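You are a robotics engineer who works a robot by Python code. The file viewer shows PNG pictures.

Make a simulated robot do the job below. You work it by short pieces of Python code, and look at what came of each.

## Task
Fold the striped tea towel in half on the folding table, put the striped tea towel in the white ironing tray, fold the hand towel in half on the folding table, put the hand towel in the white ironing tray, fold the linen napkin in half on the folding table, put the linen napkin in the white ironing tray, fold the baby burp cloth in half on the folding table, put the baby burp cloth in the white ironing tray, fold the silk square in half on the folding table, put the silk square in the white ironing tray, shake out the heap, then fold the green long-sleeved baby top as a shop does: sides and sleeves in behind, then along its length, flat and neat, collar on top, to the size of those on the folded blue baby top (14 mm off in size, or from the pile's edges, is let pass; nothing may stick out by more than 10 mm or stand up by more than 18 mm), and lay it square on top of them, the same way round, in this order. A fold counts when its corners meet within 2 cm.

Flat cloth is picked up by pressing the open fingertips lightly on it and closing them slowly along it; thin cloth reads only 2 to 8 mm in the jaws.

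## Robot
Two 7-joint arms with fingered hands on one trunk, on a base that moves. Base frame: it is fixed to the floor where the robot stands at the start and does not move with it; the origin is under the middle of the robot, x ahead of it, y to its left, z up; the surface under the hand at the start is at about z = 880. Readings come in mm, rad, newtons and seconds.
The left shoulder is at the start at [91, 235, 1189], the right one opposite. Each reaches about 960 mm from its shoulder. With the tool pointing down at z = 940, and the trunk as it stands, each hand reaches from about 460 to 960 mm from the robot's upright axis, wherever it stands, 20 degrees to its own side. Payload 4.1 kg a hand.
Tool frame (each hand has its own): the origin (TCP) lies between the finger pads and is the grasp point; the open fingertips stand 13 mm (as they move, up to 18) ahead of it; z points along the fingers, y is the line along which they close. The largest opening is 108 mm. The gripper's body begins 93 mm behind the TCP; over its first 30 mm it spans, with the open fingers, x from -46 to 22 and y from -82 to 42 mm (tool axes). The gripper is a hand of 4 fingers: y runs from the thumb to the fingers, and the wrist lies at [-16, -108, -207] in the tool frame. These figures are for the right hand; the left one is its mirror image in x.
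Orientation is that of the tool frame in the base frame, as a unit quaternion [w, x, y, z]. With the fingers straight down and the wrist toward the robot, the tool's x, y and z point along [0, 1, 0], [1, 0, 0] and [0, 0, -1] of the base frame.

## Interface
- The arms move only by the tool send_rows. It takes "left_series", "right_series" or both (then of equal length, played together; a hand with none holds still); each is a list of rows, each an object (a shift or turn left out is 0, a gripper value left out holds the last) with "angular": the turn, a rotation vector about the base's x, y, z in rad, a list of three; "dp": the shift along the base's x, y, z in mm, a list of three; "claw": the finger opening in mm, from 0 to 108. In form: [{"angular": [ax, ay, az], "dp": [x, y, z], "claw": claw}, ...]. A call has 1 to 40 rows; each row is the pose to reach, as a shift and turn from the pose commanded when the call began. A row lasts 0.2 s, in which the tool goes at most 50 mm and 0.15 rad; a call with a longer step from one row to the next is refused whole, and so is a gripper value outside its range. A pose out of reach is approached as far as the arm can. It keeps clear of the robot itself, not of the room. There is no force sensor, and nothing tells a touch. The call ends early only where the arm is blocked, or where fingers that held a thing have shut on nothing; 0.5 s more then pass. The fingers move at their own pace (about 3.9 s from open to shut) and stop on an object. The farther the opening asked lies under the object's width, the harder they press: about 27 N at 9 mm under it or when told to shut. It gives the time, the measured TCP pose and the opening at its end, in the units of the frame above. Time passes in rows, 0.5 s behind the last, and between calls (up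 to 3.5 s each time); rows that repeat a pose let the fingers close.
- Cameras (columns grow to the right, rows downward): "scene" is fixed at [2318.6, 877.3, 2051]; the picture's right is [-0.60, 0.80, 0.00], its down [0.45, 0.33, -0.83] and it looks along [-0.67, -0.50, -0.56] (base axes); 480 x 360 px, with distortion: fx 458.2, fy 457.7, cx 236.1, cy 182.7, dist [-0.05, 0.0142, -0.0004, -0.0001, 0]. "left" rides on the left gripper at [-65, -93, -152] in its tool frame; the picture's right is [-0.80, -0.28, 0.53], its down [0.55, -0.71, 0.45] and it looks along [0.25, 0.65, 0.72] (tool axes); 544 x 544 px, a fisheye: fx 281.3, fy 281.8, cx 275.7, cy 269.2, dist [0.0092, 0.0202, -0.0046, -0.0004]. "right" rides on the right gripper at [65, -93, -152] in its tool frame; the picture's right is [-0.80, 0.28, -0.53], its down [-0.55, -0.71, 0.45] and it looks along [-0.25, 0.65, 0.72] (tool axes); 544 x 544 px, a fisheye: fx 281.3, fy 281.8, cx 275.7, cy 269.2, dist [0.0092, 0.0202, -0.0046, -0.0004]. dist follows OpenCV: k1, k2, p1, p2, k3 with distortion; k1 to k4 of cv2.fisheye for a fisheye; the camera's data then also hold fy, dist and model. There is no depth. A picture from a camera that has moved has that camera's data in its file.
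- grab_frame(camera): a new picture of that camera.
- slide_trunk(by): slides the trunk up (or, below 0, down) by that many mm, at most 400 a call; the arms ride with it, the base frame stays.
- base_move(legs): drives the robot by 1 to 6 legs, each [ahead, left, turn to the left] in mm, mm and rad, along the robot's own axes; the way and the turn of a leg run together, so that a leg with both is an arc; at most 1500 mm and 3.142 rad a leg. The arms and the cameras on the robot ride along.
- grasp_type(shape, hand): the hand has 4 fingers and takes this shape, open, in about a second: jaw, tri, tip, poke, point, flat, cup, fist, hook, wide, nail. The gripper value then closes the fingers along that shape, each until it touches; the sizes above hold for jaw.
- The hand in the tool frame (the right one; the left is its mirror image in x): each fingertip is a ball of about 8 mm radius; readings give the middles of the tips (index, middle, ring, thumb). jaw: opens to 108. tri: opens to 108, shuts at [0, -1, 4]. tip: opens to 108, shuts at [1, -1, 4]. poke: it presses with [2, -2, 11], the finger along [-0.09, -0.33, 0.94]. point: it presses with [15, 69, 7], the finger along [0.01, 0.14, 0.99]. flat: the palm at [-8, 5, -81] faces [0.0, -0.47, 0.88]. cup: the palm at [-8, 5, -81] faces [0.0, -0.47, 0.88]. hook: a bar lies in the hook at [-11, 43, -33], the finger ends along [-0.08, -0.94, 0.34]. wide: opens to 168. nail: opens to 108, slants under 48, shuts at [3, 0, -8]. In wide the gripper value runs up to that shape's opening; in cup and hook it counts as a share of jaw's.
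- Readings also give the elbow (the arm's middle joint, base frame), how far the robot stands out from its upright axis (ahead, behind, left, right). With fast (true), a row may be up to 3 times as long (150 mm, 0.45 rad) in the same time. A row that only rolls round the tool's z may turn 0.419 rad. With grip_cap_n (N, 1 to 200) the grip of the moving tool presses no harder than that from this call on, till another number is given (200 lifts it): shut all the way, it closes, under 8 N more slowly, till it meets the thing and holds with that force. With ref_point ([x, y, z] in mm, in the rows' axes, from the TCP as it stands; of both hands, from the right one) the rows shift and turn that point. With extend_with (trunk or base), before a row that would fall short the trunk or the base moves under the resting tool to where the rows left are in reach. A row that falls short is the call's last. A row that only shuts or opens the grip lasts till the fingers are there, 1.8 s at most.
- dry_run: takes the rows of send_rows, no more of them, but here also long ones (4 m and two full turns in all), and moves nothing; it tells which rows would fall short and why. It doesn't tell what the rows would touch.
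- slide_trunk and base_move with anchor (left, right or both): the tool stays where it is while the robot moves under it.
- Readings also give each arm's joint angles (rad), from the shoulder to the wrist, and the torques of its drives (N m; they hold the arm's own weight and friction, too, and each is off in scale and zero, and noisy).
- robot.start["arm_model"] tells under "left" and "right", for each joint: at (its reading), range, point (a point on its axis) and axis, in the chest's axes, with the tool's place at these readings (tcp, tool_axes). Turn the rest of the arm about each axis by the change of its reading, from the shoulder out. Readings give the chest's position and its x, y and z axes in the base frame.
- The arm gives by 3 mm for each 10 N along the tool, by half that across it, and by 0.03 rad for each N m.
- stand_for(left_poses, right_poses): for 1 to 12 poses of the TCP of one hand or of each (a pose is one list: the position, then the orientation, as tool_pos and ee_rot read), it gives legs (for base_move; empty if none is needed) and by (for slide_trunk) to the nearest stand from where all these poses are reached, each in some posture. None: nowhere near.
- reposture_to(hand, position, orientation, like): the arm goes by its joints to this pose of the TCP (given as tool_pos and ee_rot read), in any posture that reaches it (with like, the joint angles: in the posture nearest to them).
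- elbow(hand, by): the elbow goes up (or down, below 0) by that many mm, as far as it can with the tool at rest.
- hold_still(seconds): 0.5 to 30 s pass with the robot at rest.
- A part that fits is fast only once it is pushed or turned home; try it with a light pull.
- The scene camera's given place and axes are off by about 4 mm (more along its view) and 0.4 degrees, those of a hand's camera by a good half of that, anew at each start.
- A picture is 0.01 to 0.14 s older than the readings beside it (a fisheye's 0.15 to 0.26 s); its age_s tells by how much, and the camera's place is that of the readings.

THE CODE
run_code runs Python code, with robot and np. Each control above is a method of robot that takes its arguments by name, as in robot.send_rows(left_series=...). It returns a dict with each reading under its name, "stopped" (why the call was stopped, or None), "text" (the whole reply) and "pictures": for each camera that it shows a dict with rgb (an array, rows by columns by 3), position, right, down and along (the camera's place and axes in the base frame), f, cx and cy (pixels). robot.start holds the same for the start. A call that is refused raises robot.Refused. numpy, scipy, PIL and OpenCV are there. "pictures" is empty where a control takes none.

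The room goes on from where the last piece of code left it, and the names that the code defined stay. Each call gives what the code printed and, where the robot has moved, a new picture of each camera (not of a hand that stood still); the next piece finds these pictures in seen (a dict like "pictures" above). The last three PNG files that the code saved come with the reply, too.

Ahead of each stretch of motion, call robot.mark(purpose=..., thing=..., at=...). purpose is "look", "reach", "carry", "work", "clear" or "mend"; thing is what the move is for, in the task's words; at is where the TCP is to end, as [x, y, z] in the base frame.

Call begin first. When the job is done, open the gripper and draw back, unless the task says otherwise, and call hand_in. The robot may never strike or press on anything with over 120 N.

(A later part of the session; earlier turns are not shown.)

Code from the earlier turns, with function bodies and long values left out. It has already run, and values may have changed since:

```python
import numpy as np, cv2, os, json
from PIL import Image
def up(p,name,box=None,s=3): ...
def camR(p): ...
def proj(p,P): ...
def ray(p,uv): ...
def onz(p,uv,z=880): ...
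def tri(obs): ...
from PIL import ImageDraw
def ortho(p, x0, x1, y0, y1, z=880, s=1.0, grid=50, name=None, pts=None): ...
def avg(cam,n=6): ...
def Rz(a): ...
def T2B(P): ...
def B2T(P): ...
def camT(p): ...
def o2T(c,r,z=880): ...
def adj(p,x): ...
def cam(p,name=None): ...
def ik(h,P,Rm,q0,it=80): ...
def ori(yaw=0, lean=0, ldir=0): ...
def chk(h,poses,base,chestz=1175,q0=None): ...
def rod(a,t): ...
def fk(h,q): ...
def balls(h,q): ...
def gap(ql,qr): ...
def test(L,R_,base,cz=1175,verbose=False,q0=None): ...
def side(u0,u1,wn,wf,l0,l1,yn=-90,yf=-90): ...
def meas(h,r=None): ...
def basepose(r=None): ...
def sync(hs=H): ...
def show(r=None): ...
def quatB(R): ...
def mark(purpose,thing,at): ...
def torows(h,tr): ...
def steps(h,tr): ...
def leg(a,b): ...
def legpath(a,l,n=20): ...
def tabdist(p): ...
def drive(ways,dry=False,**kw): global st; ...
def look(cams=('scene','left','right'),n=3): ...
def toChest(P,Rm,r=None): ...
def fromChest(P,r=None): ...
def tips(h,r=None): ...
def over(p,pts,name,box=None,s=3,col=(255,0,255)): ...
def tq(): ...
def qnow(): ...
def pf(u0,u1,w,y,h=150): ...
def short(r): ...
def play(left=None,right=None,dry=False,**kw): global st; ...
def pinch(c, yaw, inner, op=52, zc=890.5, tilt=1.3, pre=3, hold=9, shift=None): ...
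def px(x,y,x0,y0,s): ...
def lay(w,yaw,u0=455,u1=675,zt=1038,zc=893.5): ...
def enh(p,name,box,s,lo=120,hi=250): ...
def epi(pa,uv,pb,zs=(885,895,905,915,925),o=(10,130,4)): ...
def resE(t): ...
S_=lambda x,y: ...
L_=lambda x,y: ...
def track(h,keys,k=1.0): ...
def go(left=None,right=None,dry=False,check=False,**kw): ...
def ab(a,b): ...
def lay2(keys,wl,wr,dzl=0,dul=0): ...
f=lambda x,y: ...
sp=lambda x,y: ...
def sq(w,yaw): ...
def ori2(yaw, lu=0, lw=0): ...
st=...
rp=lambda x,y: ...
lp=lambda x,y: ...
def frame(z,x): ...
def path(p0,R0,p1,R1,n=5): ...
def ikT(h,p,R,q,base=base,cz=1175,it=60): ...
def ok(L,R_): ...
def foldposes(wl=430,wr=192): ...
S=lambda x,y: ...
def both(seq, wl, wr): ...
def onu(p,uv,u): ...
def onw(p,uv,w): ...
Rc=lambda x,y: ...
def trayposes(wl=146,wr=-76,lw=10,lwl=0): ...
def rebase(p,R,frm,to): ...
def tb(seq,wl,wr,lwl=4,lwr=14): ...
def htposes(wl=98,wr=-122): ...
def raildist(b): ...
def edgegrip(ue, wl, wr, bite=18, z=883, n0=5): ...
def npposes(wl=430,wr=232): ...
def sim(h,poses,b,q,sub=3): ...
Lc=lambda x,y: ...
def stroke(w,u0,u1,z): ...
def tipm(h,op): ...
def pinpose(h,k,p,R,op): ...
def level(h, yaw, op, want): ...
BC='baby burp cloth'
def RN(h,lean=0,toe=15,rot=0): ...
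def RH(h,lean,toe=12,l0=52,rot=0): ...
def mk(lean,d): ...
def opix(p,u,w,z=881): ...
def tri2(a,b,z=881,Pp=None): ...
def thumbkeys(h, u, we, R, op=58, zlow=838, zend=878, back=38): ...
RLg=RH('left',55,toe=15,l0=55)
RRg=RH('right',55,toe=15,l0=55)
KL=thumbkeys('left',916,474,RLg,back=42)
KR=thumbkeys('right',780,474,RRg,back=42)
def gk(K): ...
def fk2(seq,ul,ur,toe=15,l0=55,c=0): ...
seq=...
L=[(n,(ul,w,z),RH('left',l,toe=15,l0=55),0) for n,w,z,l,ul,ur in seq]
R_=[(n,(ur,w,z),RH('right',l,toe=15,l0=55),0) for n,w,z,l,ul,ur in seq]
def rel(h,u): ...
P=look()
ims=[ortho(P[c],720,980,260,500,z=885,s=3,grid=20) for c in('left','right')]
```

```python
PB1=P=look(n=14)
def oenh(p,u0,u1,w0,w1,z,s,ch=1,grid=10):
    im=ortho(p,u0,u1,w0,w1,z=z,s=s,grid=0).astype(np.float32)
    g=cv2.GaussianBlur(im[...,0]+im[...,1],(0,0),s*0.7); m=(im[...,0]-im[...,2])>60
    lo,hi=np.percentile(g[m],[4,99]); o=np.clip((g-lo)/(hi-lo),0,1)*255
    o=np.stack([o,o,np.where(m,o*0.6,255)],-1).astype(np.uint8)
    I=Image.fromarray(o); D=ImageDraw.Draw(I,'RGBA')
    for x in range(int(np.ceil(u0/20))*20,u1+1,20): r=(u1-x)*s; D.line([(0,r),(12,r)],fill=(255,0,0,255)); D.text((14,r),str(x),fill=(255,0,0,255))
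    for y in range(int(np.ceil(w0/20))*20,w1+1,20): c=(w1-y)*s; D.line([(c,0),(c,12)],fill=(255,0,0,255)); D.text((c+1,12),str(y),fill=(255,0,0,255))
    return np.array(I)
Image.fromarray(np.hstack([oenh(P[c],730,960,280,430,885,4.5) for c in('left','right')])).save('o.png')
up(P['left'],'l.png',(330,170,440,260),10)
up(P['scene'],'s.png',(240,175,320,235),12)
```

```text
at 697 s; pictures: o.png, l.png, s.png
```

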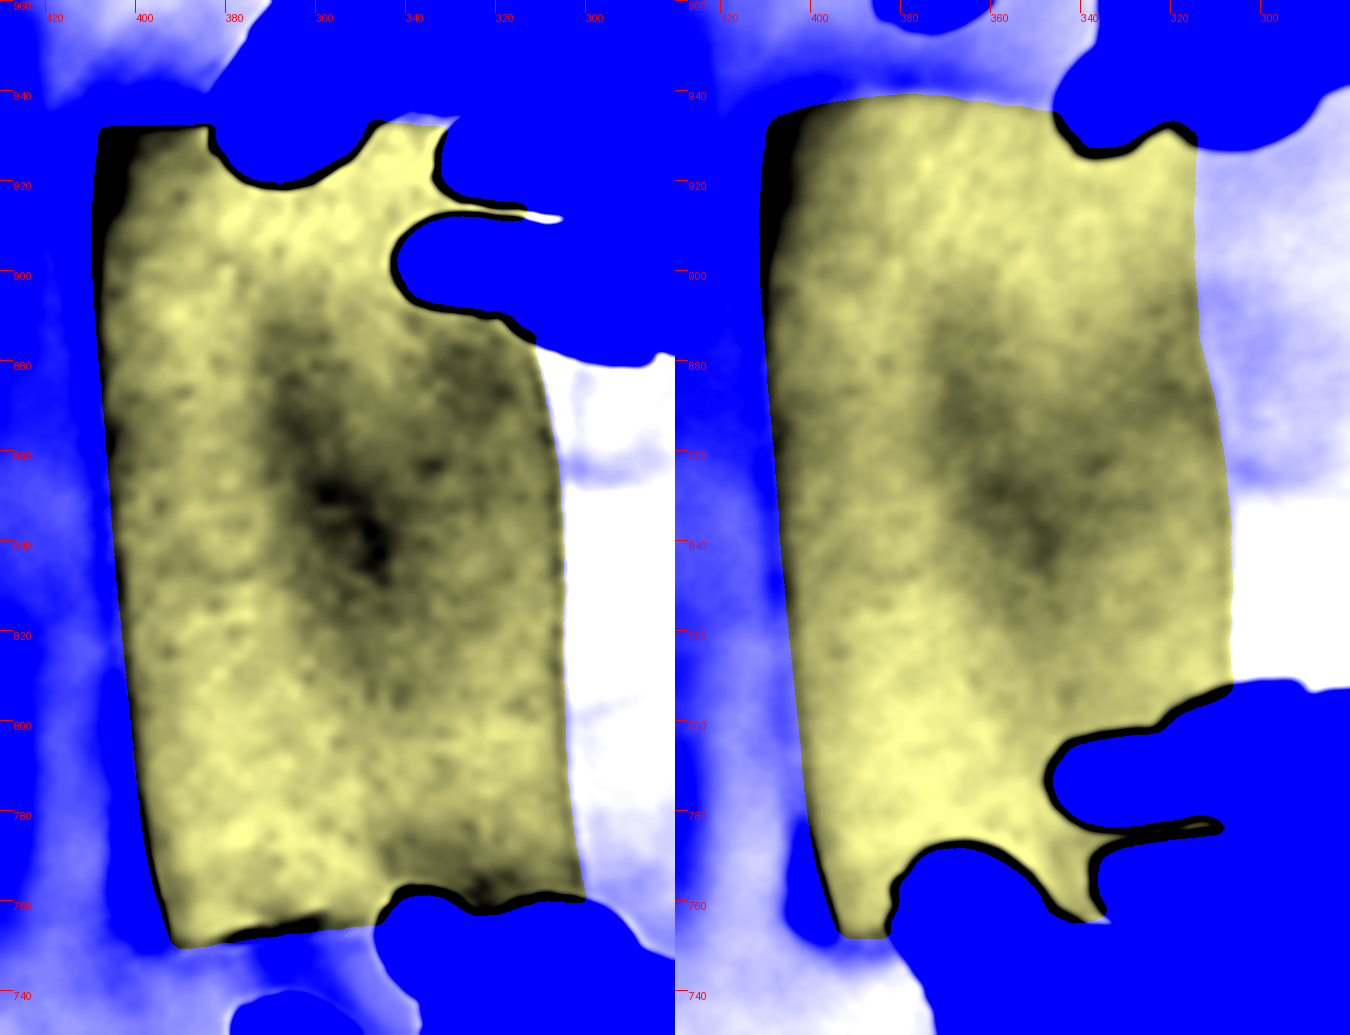

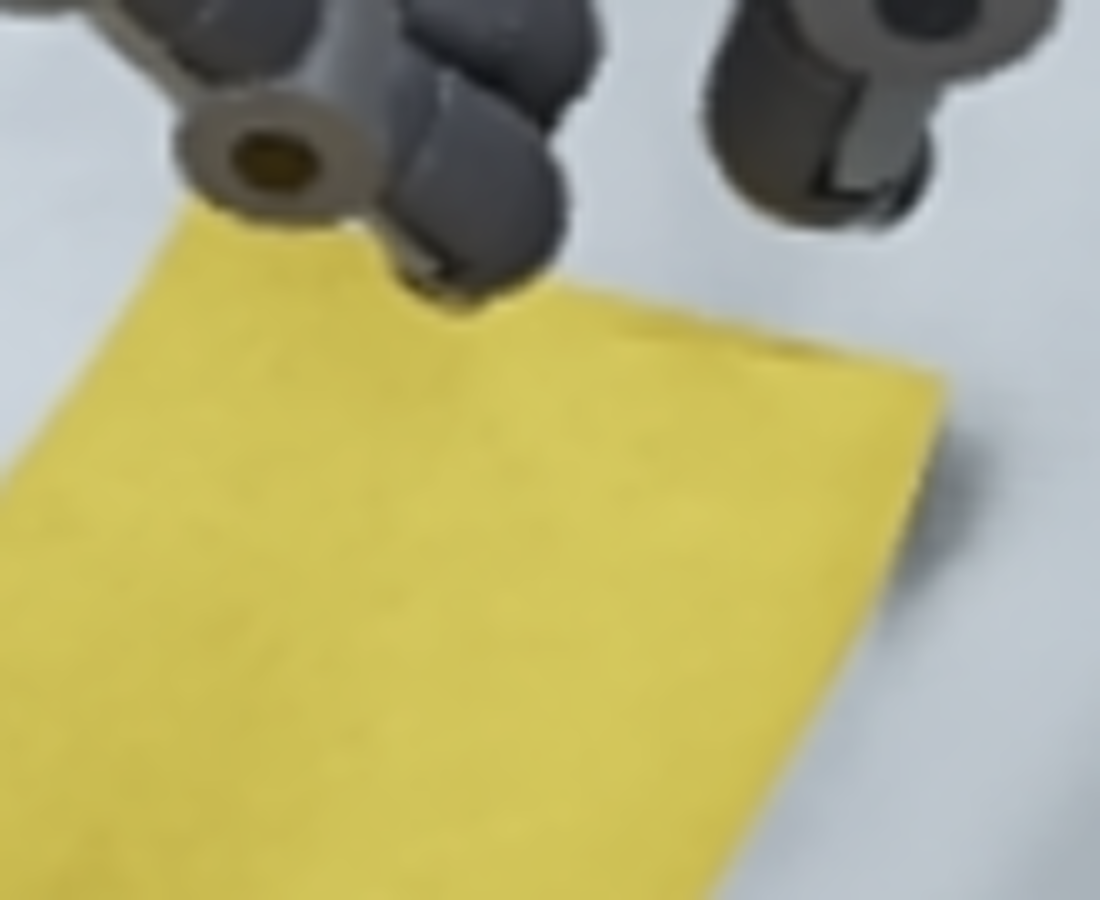

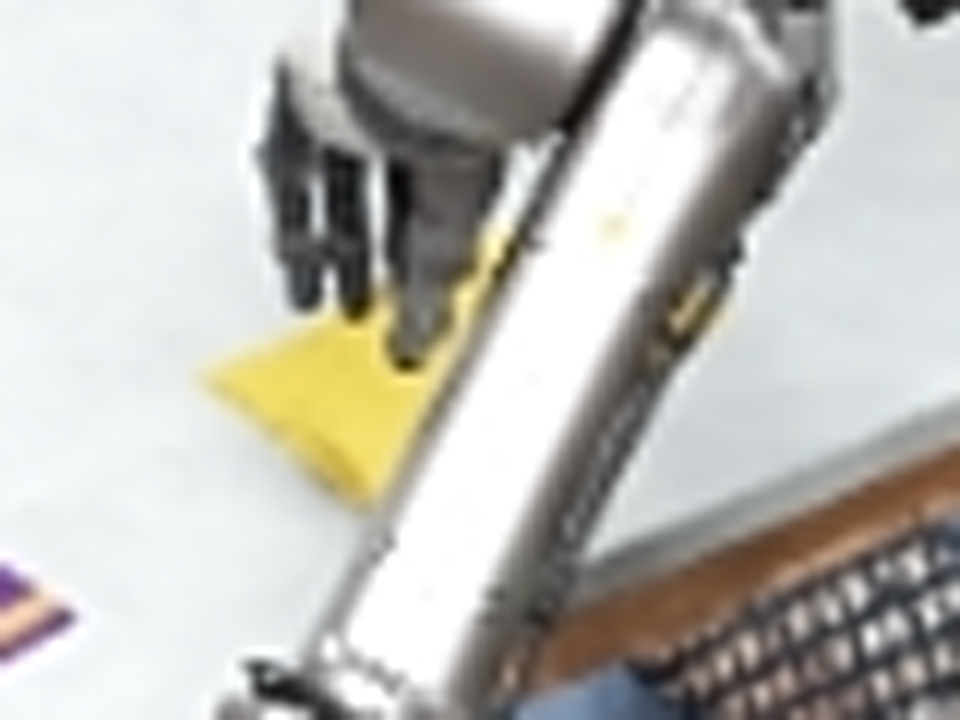

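```python
z=893.3
def pd(h,u0,w0,u1,rot):
    return [(3,(u0,w0+1,908),RN(h,2,22,rot),14),(2,(u0,w0,z),None,14),(1,None,None,14),(6,(u1,472,z),RN(h,2,22,0),14),(1,None,None,14),(2,(u1,474,914),None,18)]
KL=thumbkeys('left',910,474,RLg,op=54,zlow=843,back=42); KR=thumbkeys('right',778,474,RRg,op=54,zlow=843,back=42)
L=pd('left',908,380,910,4)+[(5,KL[0][0]+[0,8,24],RH('left',34,toe=15,l0=55),44),(4,KL[0][0],RLg,54)]
R_=pd('right',780,370.5,781.5,4)+[(5,KR[0][0]+[0,8,24],RH('right',34,toe=15,l0=55),44),(4,KR[0][0],RRg,54)]
mark('reach',BC,KL[0][0])
r=go(L,R_,check=True)
P=look()
up(P['left'],'l.png',(150,130,520,430),3); up(P['right'],'r.png',(20,130,390,430),3)
print(np.round(tips('left'),1)); print(np.round(tips('right'),1))
```

```text
t 702.0 stopped None base [ 840.7 1009.3  -90.1] chest z 1185.4
  left [902.8 509.2 873.5] off cmd [ 0.4 -0.7  0.4] rot 0.005 open 53.2 q [-0.16  0.31 -0.72  2.07 -1.16 -0.5   1.25]
  right [786.5 510.  872.5] off cmd [ 0.9  0.2 -0.6] rot 0.005 open 51.5 q [ 0.06  0.54 -0.97  2.07 -1.21 -0.8   1.51]
[[889.5 489.5 899.3]
 [905.4 484.5 900.4]
 [924.3 482.3 901.8]
 [909.9 524.8 843.5]]
[[799.9 489.6 897.7]
 [784.  485.5 898.1]
 [764.8 483.2 900.9]
 [778.9 526.3 842.5]]
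at 702 s; pictures: scene, right, left, l.png, r.png
```

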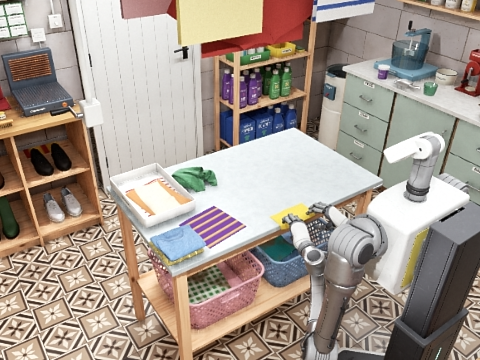

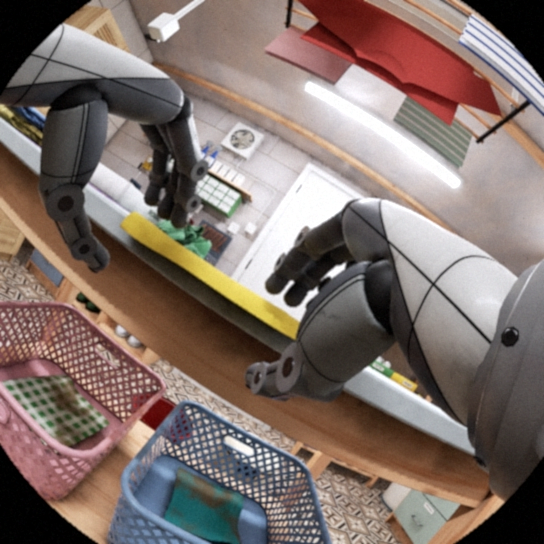

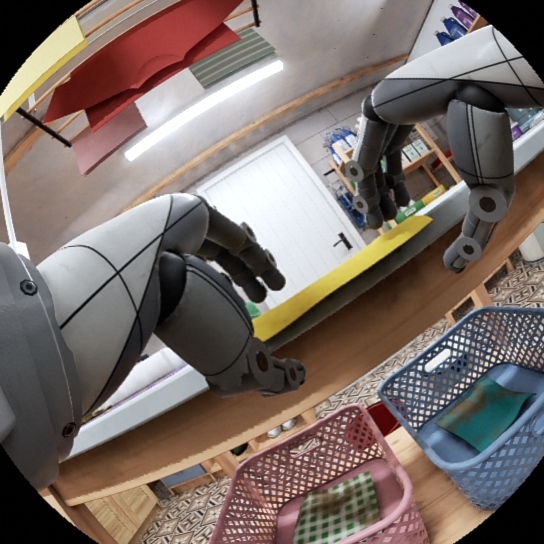

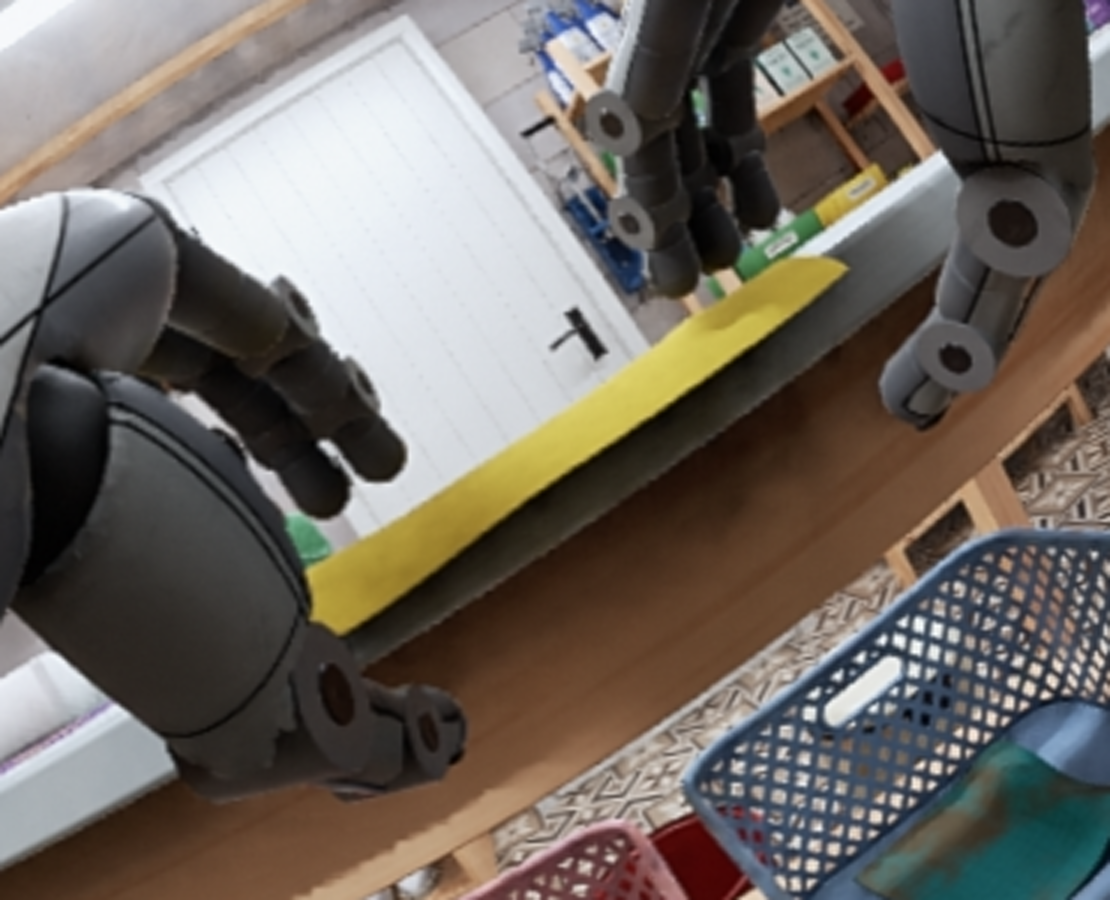

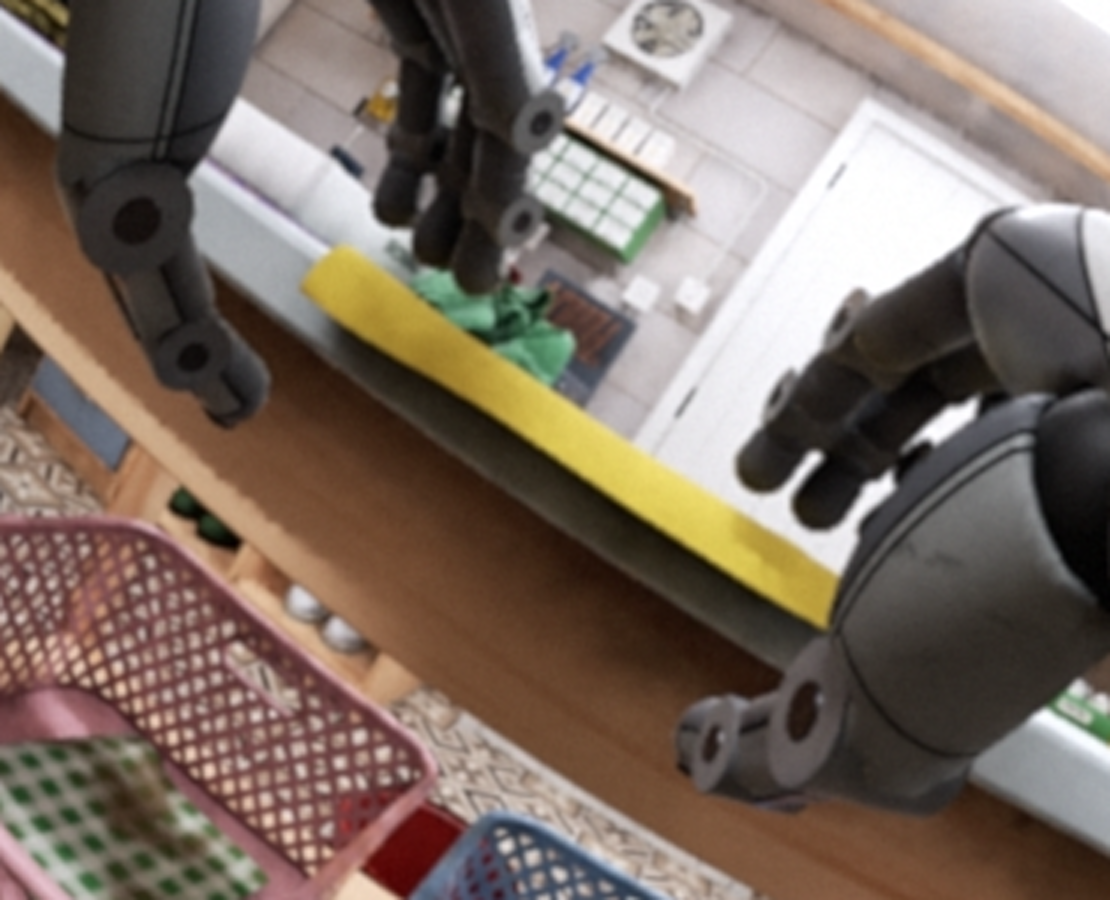

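```python
print(np.round(onw(P['left'],px(848,268,150,130,3),500),1),np.round(onw(P['right'],px(303,288,20,130,3),500),1))
KL=thumbkeys('left',911,474,RLg,op=54,zlow=850,zend=878.5); KR=thumbkeys('right',779,474,RRg,op=54,zlow=850,zend=878.5)
def gk2(K,op): return [(3,K[1][0],None,op),(3,K[2][0],None,op-16),(8,K[3][0],None,0),(3,None,None,0)]
mark('reach',BC,KL[3][0])
r=go(gk2(KL,54),gk2(KR,54),check=True,grip_cap_n=12)
P=look()
up(P['left'],'l.png',(150,130,520,430),3); up(P['right'],'r.png',(20,130,390,430),3)
print(np.round(tips('left'),1)); print(np.round(tips('right'),1))
```

```text
[760.1 500.  874.8] [925.5 500.  871. ]
t 707.0 stopped None base [ 840.7 1009.3  -90.1] chest z 1185.3
  left [912.  481.1 887.8] off cmd [ 0.7 -0.5  0.2] rot 0.005 open 4.9 q [-0.07  0.33 -0.7   2.07 -1.04 -0.54  1.18]
  right [780.4 481.3 890.1] off cmd [ 1.7 -0.3  2.5] rot 0.005 open 0.0 q [ 0.12  0.54 -0.93  2.07 -1.11 -0.8   1.46]
[[901.1 475.7 891.7]
 [919.  470.6 892.4]
 [938.1 471.4 890.7]
 [911.9 484.7 880. ]]
[[790.7 477.7 890.2]
 [773.1 471.1 891.3]
 [754.2 473.  890.1]
 [780.  484.5 879.5]]
at 707 s; pictures: scene, right, left, l.png, r.png
```

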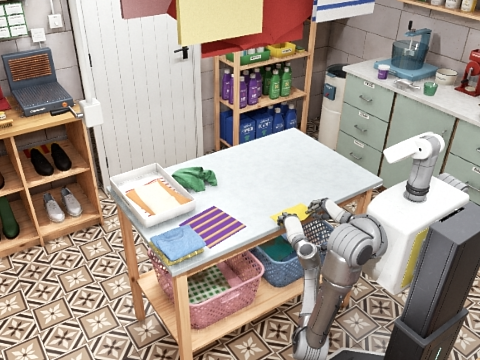

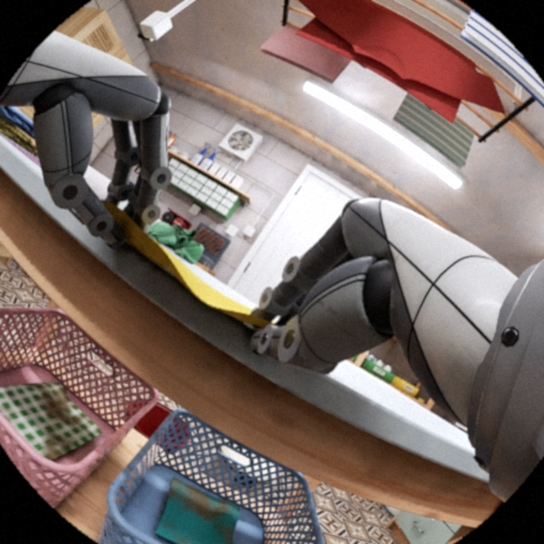

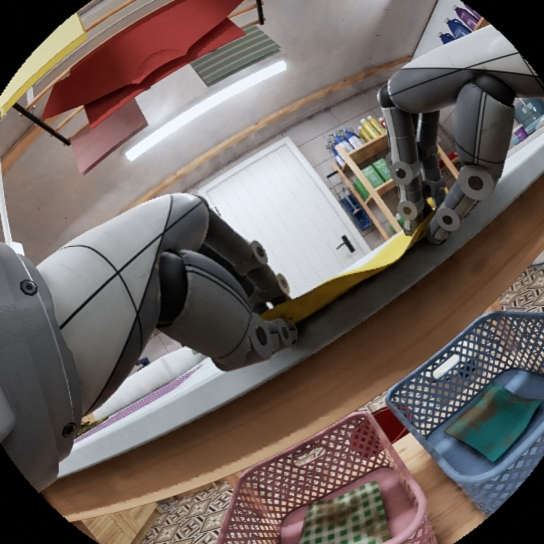

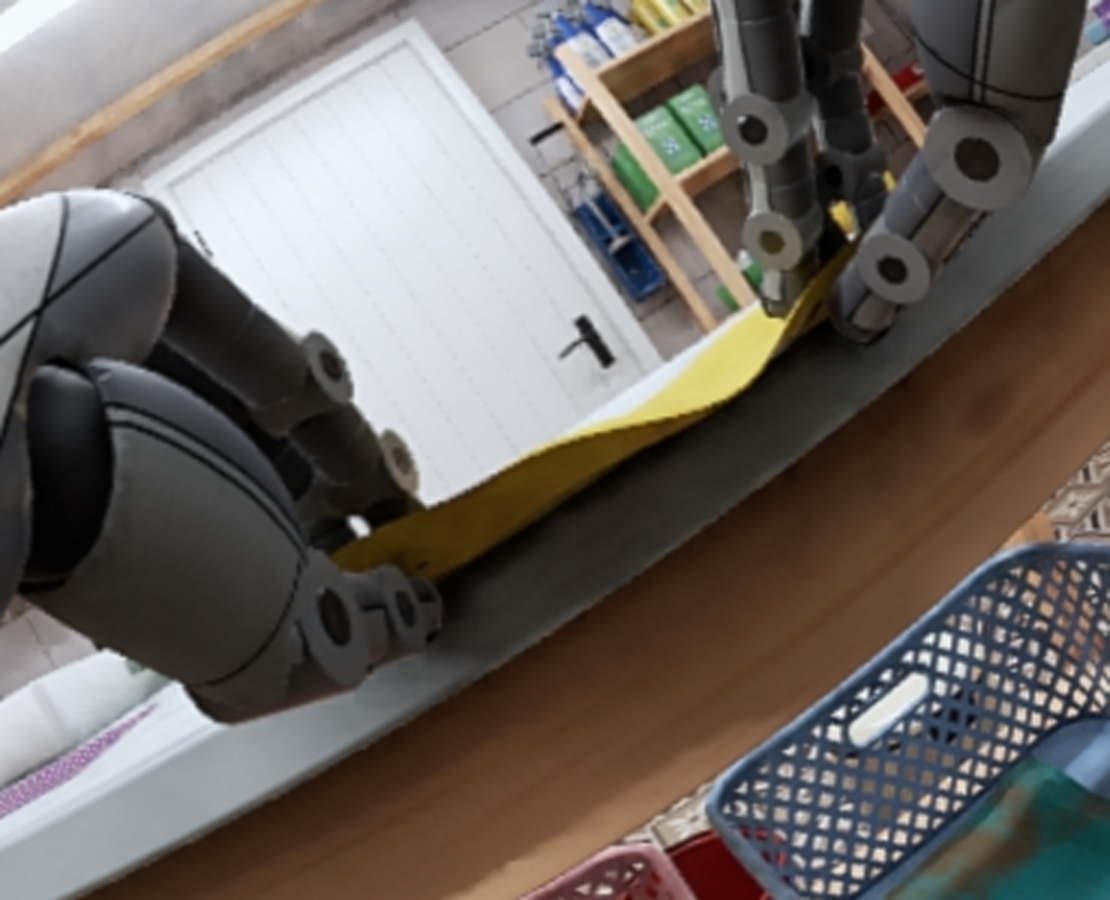

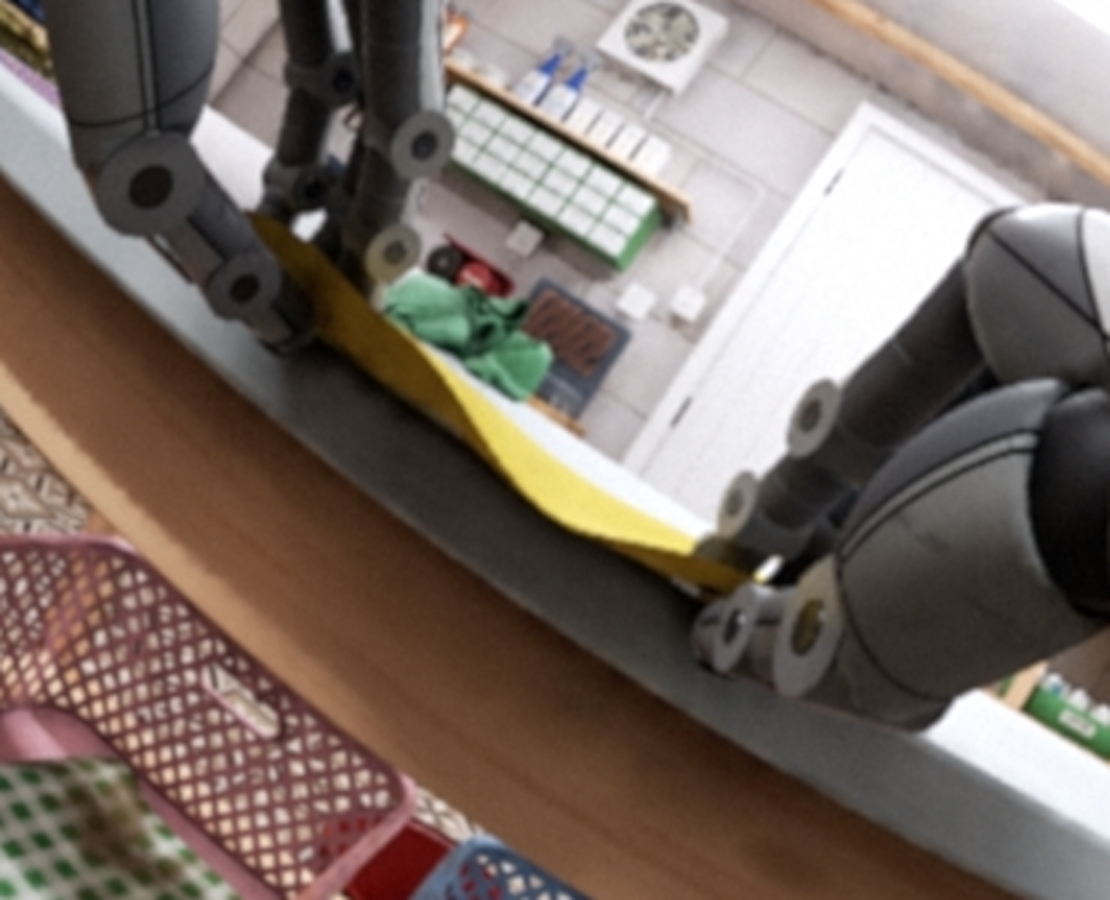

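```python
SB=(1272,815,-90)
L,R_=fk2([(2,478,905,53),(4,445,965,42),(5,360,1020,28),(4,280,1030,20)],910,780)
L=[(n,(p[0]-d,p[1],p[2]),R,c) for (n,p,R,c),d in zip(L,(0,1,3,4))]; R_=[(n,(p[0]-d,p[1],p[2]),R,c) for (n,p,R,c),d in zip(R_,(0,0,2,3))]
mark('carry',BC,(1337,86,1030))
r=go(L,R_,check=True)
el,er=B2T(st['left_elbow']),B2T(st['right_elbow']); print(el,er)
drive([SB],dry=True)
P=look()
up(P['left'],'l.png',s=2); up(P['right'],'r.png',s=2)
```

```text
t 710.5 stopped None base [ 840.7 1009.3  -90.1] chest z 1185.0
  left [ 906.7  279.  1029.6] off cmd [ 0.7 -1.  -0.4] rot 0.007 open 4.7 q [ 0.82  0.4  -0.53  1.9   0.31 -1.41  0.79]
  right [ 778.1  279.4 1029.5] off cmd [ 1.1 -0.6 -0.5] rot 0.004 open 0.0 q [ 0.88  0.54 -0.68  1.92  0.37 -1.34  0.97]
[1172.17606894  628.41090331  967.        ] [ 470.16165179  618.12702674 1003.        ]
leg [194.03 431.44   0.  ] least distance to the table 339.0
at 711 s; pictures: scene, right, left, l.png, r.png
```

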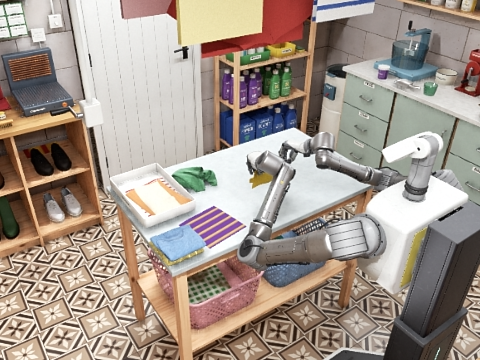

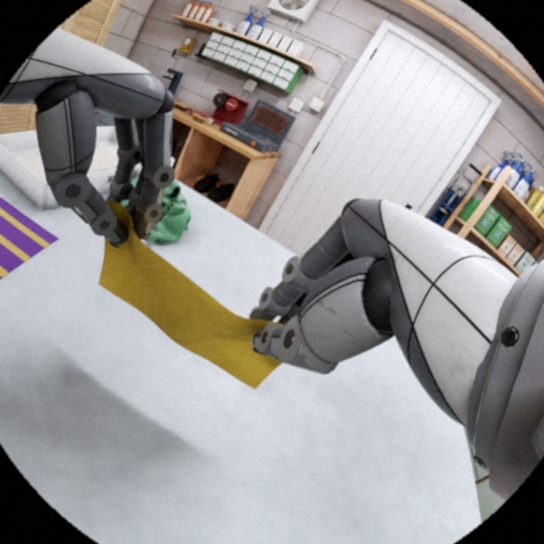

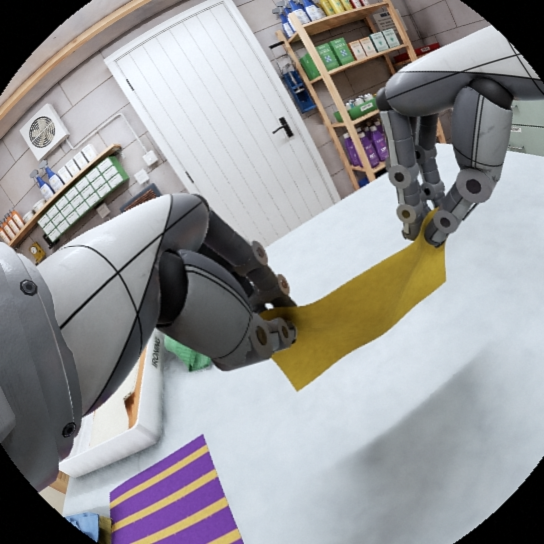

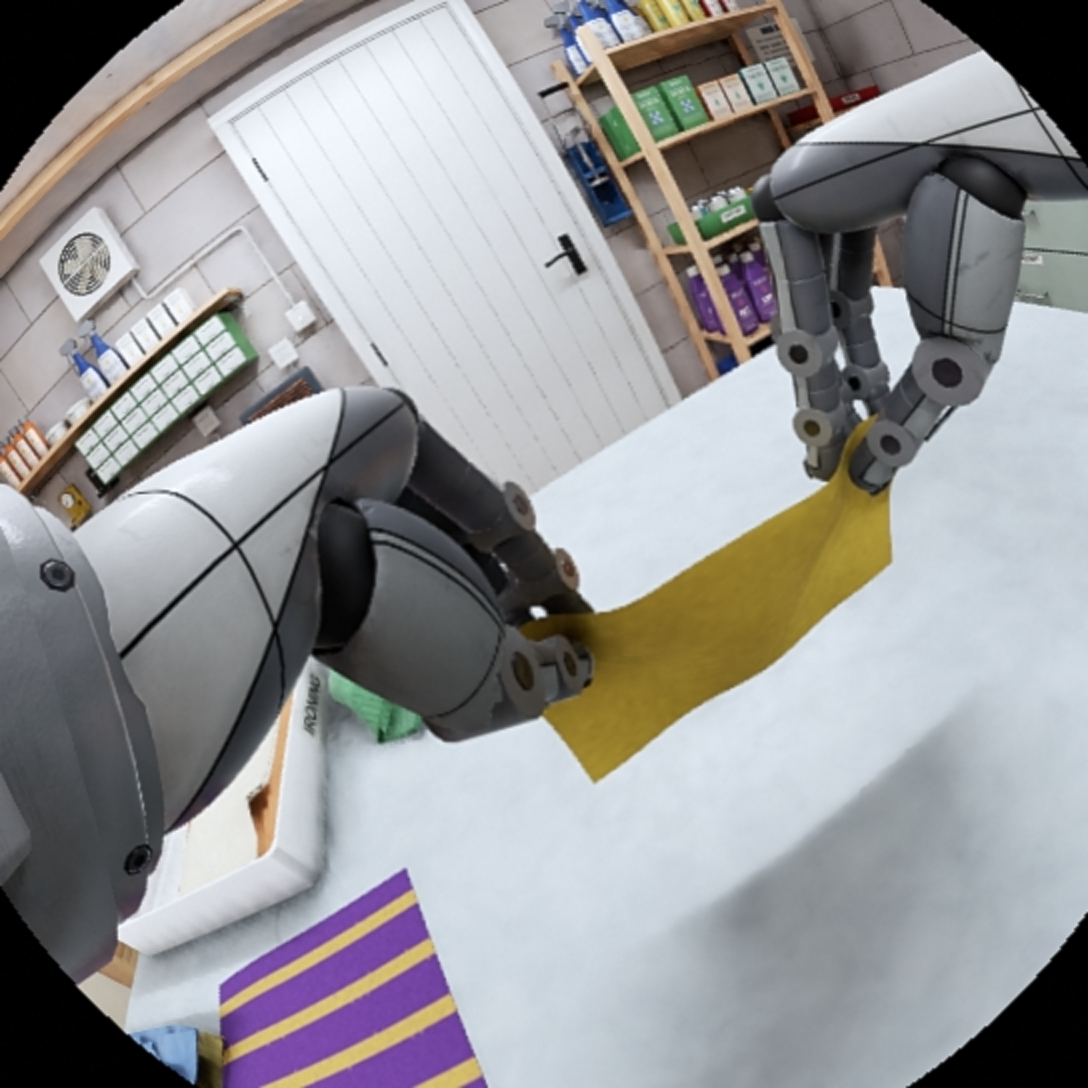

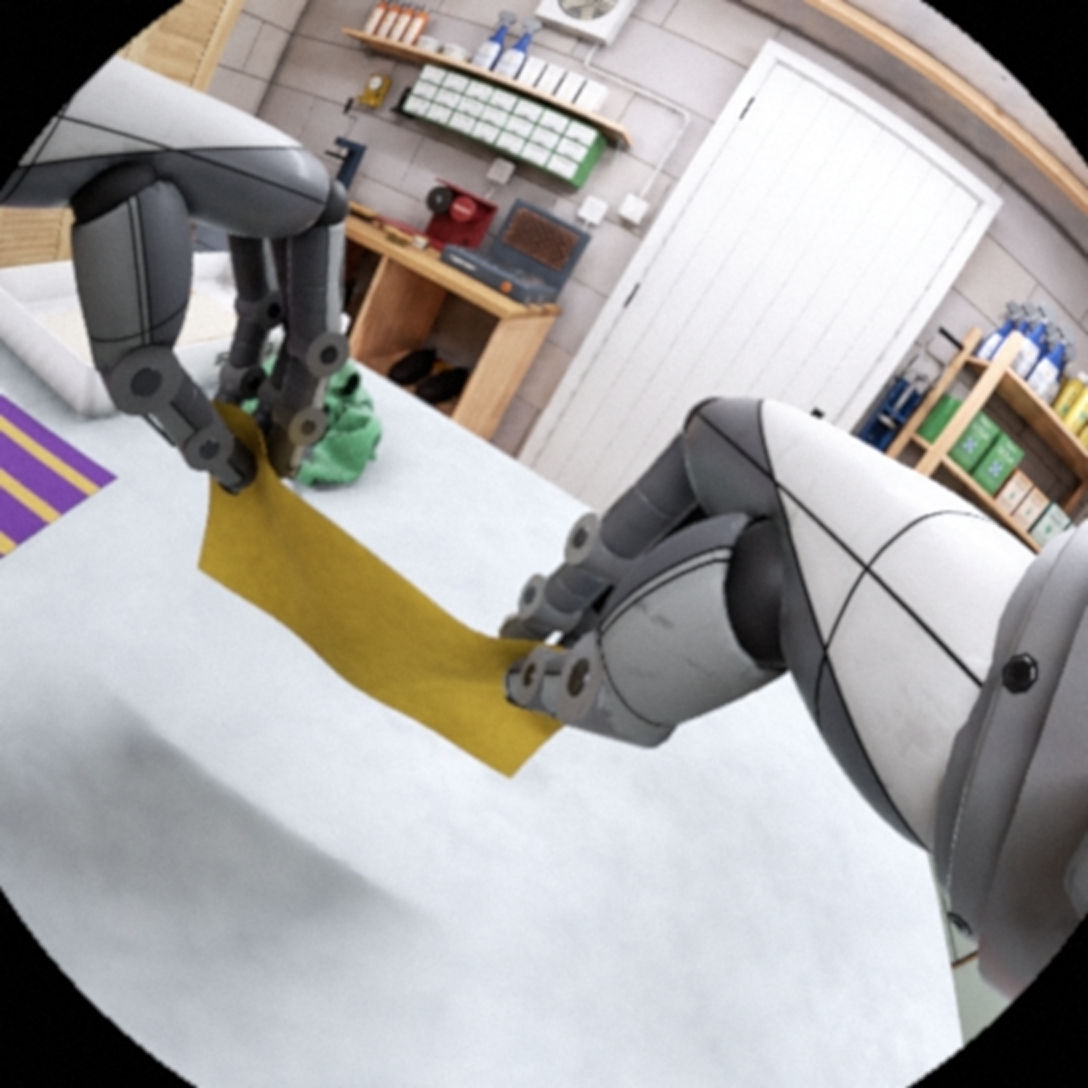

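```python
mark('carry',BC,(1337,86,1030))
st=robot.elbow(hand='left',by=130); st=robot.elbow(hand='right',by=100)
print(B2T(st['left_elbow']),B2T(st['right_elbow'])); show()
if min(st['left_elbow'][2],st['right_elbow'][2])>1040:
    drive([SB])
P=look()
up(P['left'],'l.png',s=2); up(P['right'],'r.png',s=2)
ims=[ortho(P[c],1130,1420,-190,200,z=905,s=2,grid=50) for c in('left','right')]
Image.fromarray(np.hstack(ims)).save('o.png')
```

```text
[1271.49737373  605.75525469 1099.        ] [ 412.62403285  604.14767029 1099.        ]
t 713.9 stopped None base [ 840.7 1009.3  -90.1] chest z 1184.8
  left [ 906.5  279.1 1030. ] off cmd [ 0.5 -0.9  0. ] rot 0.003 open 4.7 q [ 1.08  0.79 -1.02  1.94  0.45 -1.16  1.3 ]
  right [ 778.4  279.4 1029.6] off cmd [ 1.4 -0.6 -0.4] rot 0.005 open 0.0 q [ 1.08  0.79 -1.03  1.95  0.44 -1.16  1.31]
leg [194.03 431.44   0.  ] least distance to the table 339.0
t 717.5 stopped None base [1273.4  818.4  -90. ] chest z 1184.8
  left [1335.9   85.6 1029.8] off cmd [0. 0. 0.] rot 0.000 open 4.7 q [ 1.08  0.79 -1.02  1.94  0.45 -1.16  1.3 ]
  right [1206.8   85.9 1029.8] off cmd [0. 0. 0.] rot 0.000 open 0.0 q [ 1.08  0.79 -1.02  1.95  0.45 -1.16  1.31]
at 718 s; pictures: scene, right, left, l.png, r.png, o.png
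```

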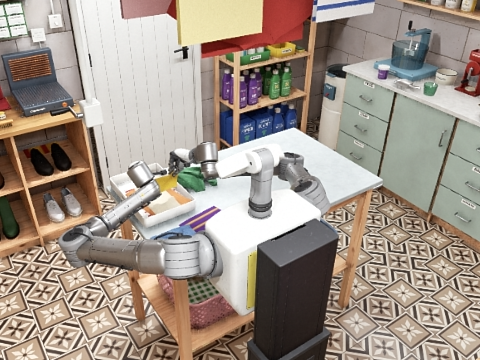

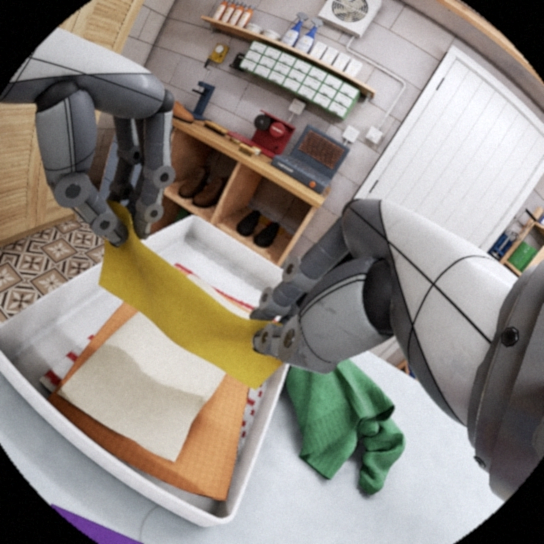

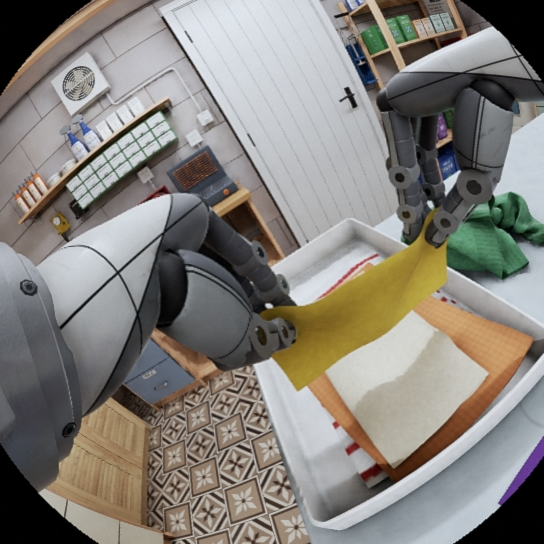

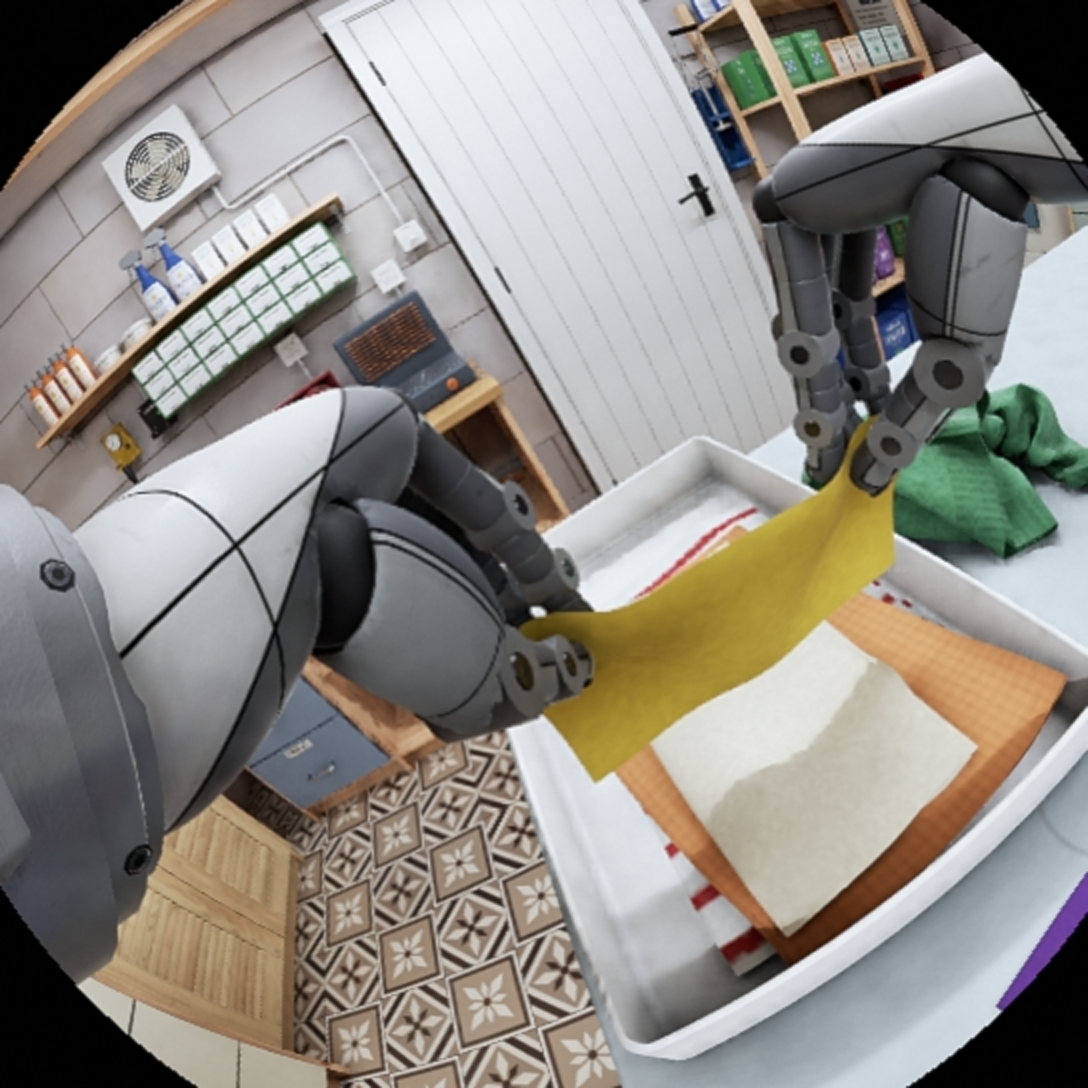

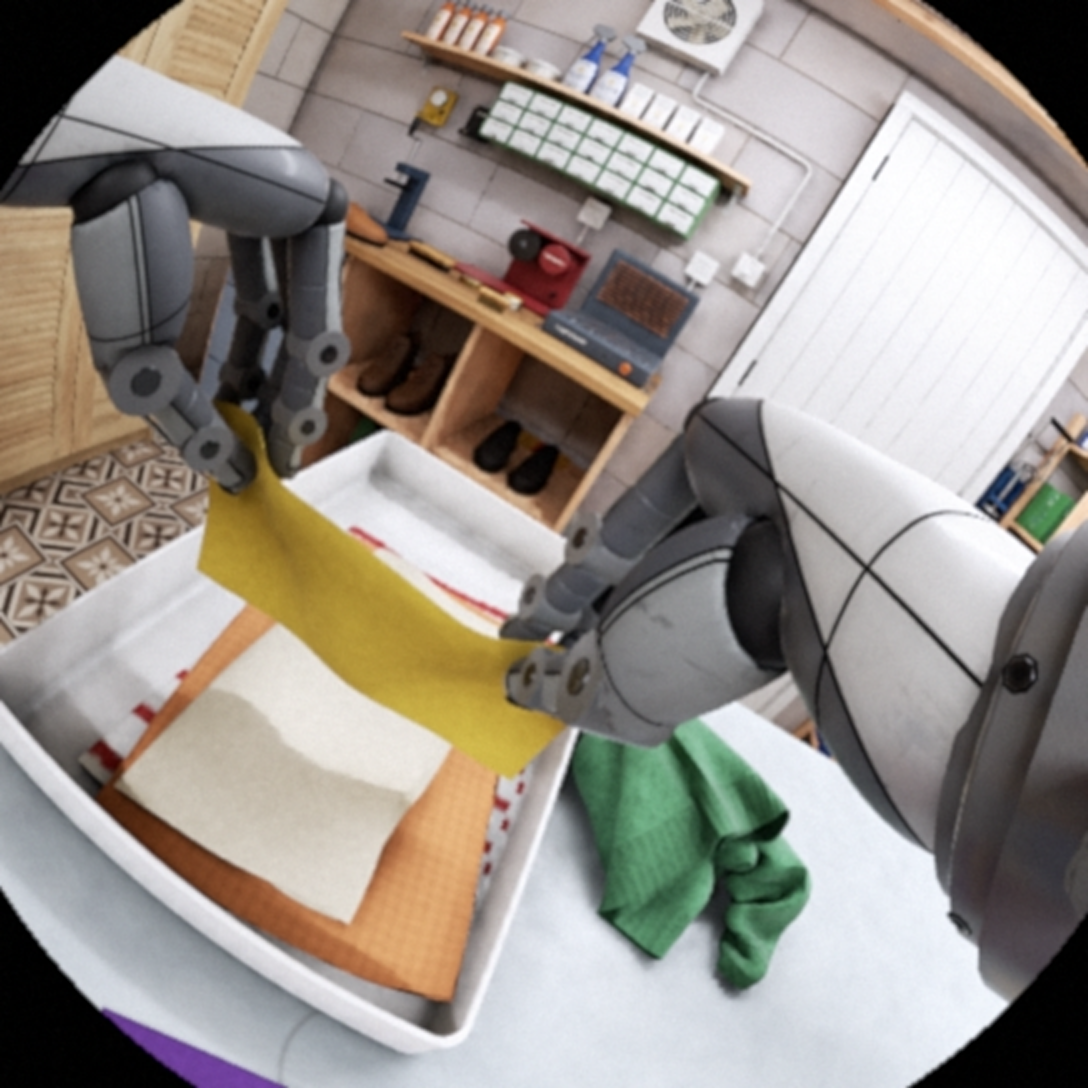

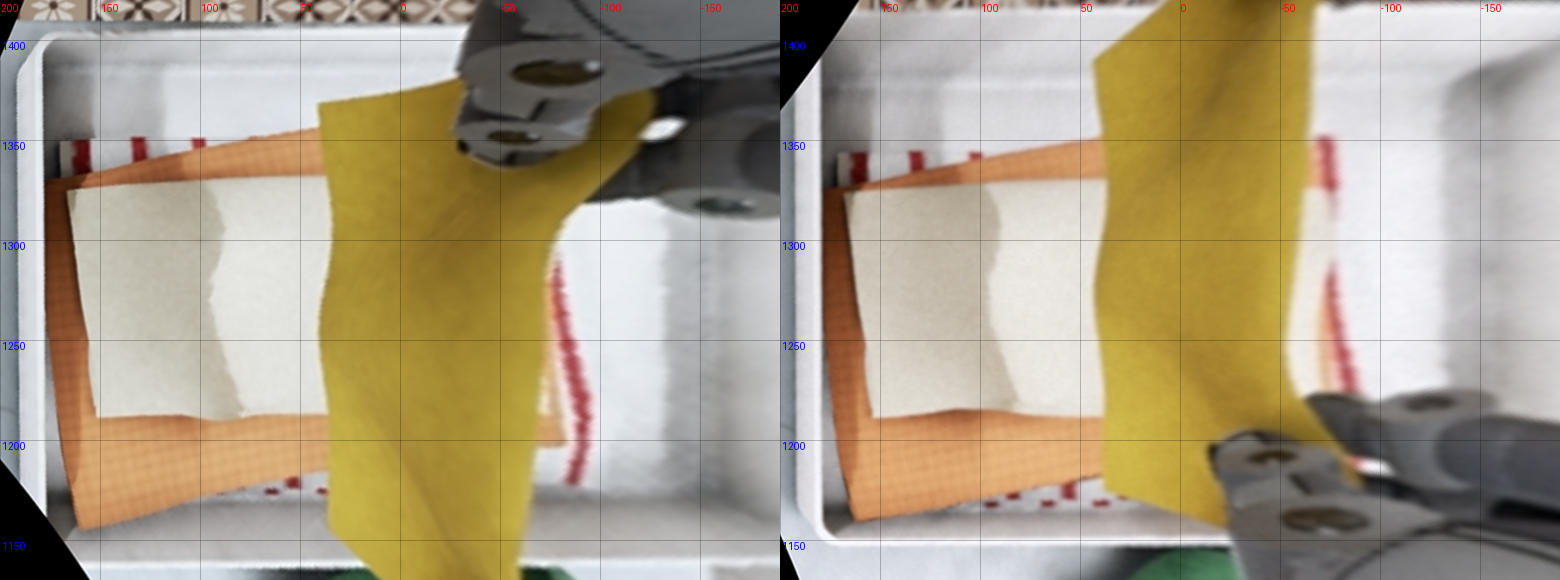

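```python
PB2=P
print(tri2((1369,41),(1390,44),905),tri2((1163,36),(1175,38),905))
L,R_=fk2([(5,-45,1012,26),(2,-60,995,28),(2,-46,978,28),(3,-18,953,24),(2,2,936,16),(2,16,926,8)],1338,1209)
mark('carry',BC,(1338,16,926))
r=go(L,R_,check=True)
P=look()
up(P['left'],'l.png',(150,100,520,470),3); up(P['right'],'r.png',(20,100,390,470),3)
print(np.round(tips('left'),1)); print(np.round(tips('right'),1))
```

```text
(array([1359.7,   77.9,  949.8]), [0.9, 0.9]) (array([1180.3,   58.4,  931.4]), [0.7, 0.7])
t 721.2 stopped None base [1273.3  818.4  -90. ] chest z 1184.7
  left [1337.8   15.8  926.1] off cmd [-0.2 -0.2  0.1] rot 0.006 open 4.7 q [ 1.1   0.65 -1.09  1.53  0.67 -0.96  1.12]
  right [1209.    16.1  925.5] off cmd [-0.   0.1 -0.5] rot 0.004 open 0.0 q [ 1.11  0.65 -1.1   1.52  0.68 -0.96  1.13]
[[1328.    10.4  926. ]
 [1344.9    6.   921.7]
 [1363.7    6.9  921.8]
 [1337.9   21.7  923.4]]
[[1219.2   13.6  922.9]
 [1201.9   11.5  918.7]
 [1182.7   11.3  919.4]
 [1209.8   25.4  920.1]]
at 722 s; pictures: scene, right, left, l.png, r.png
```

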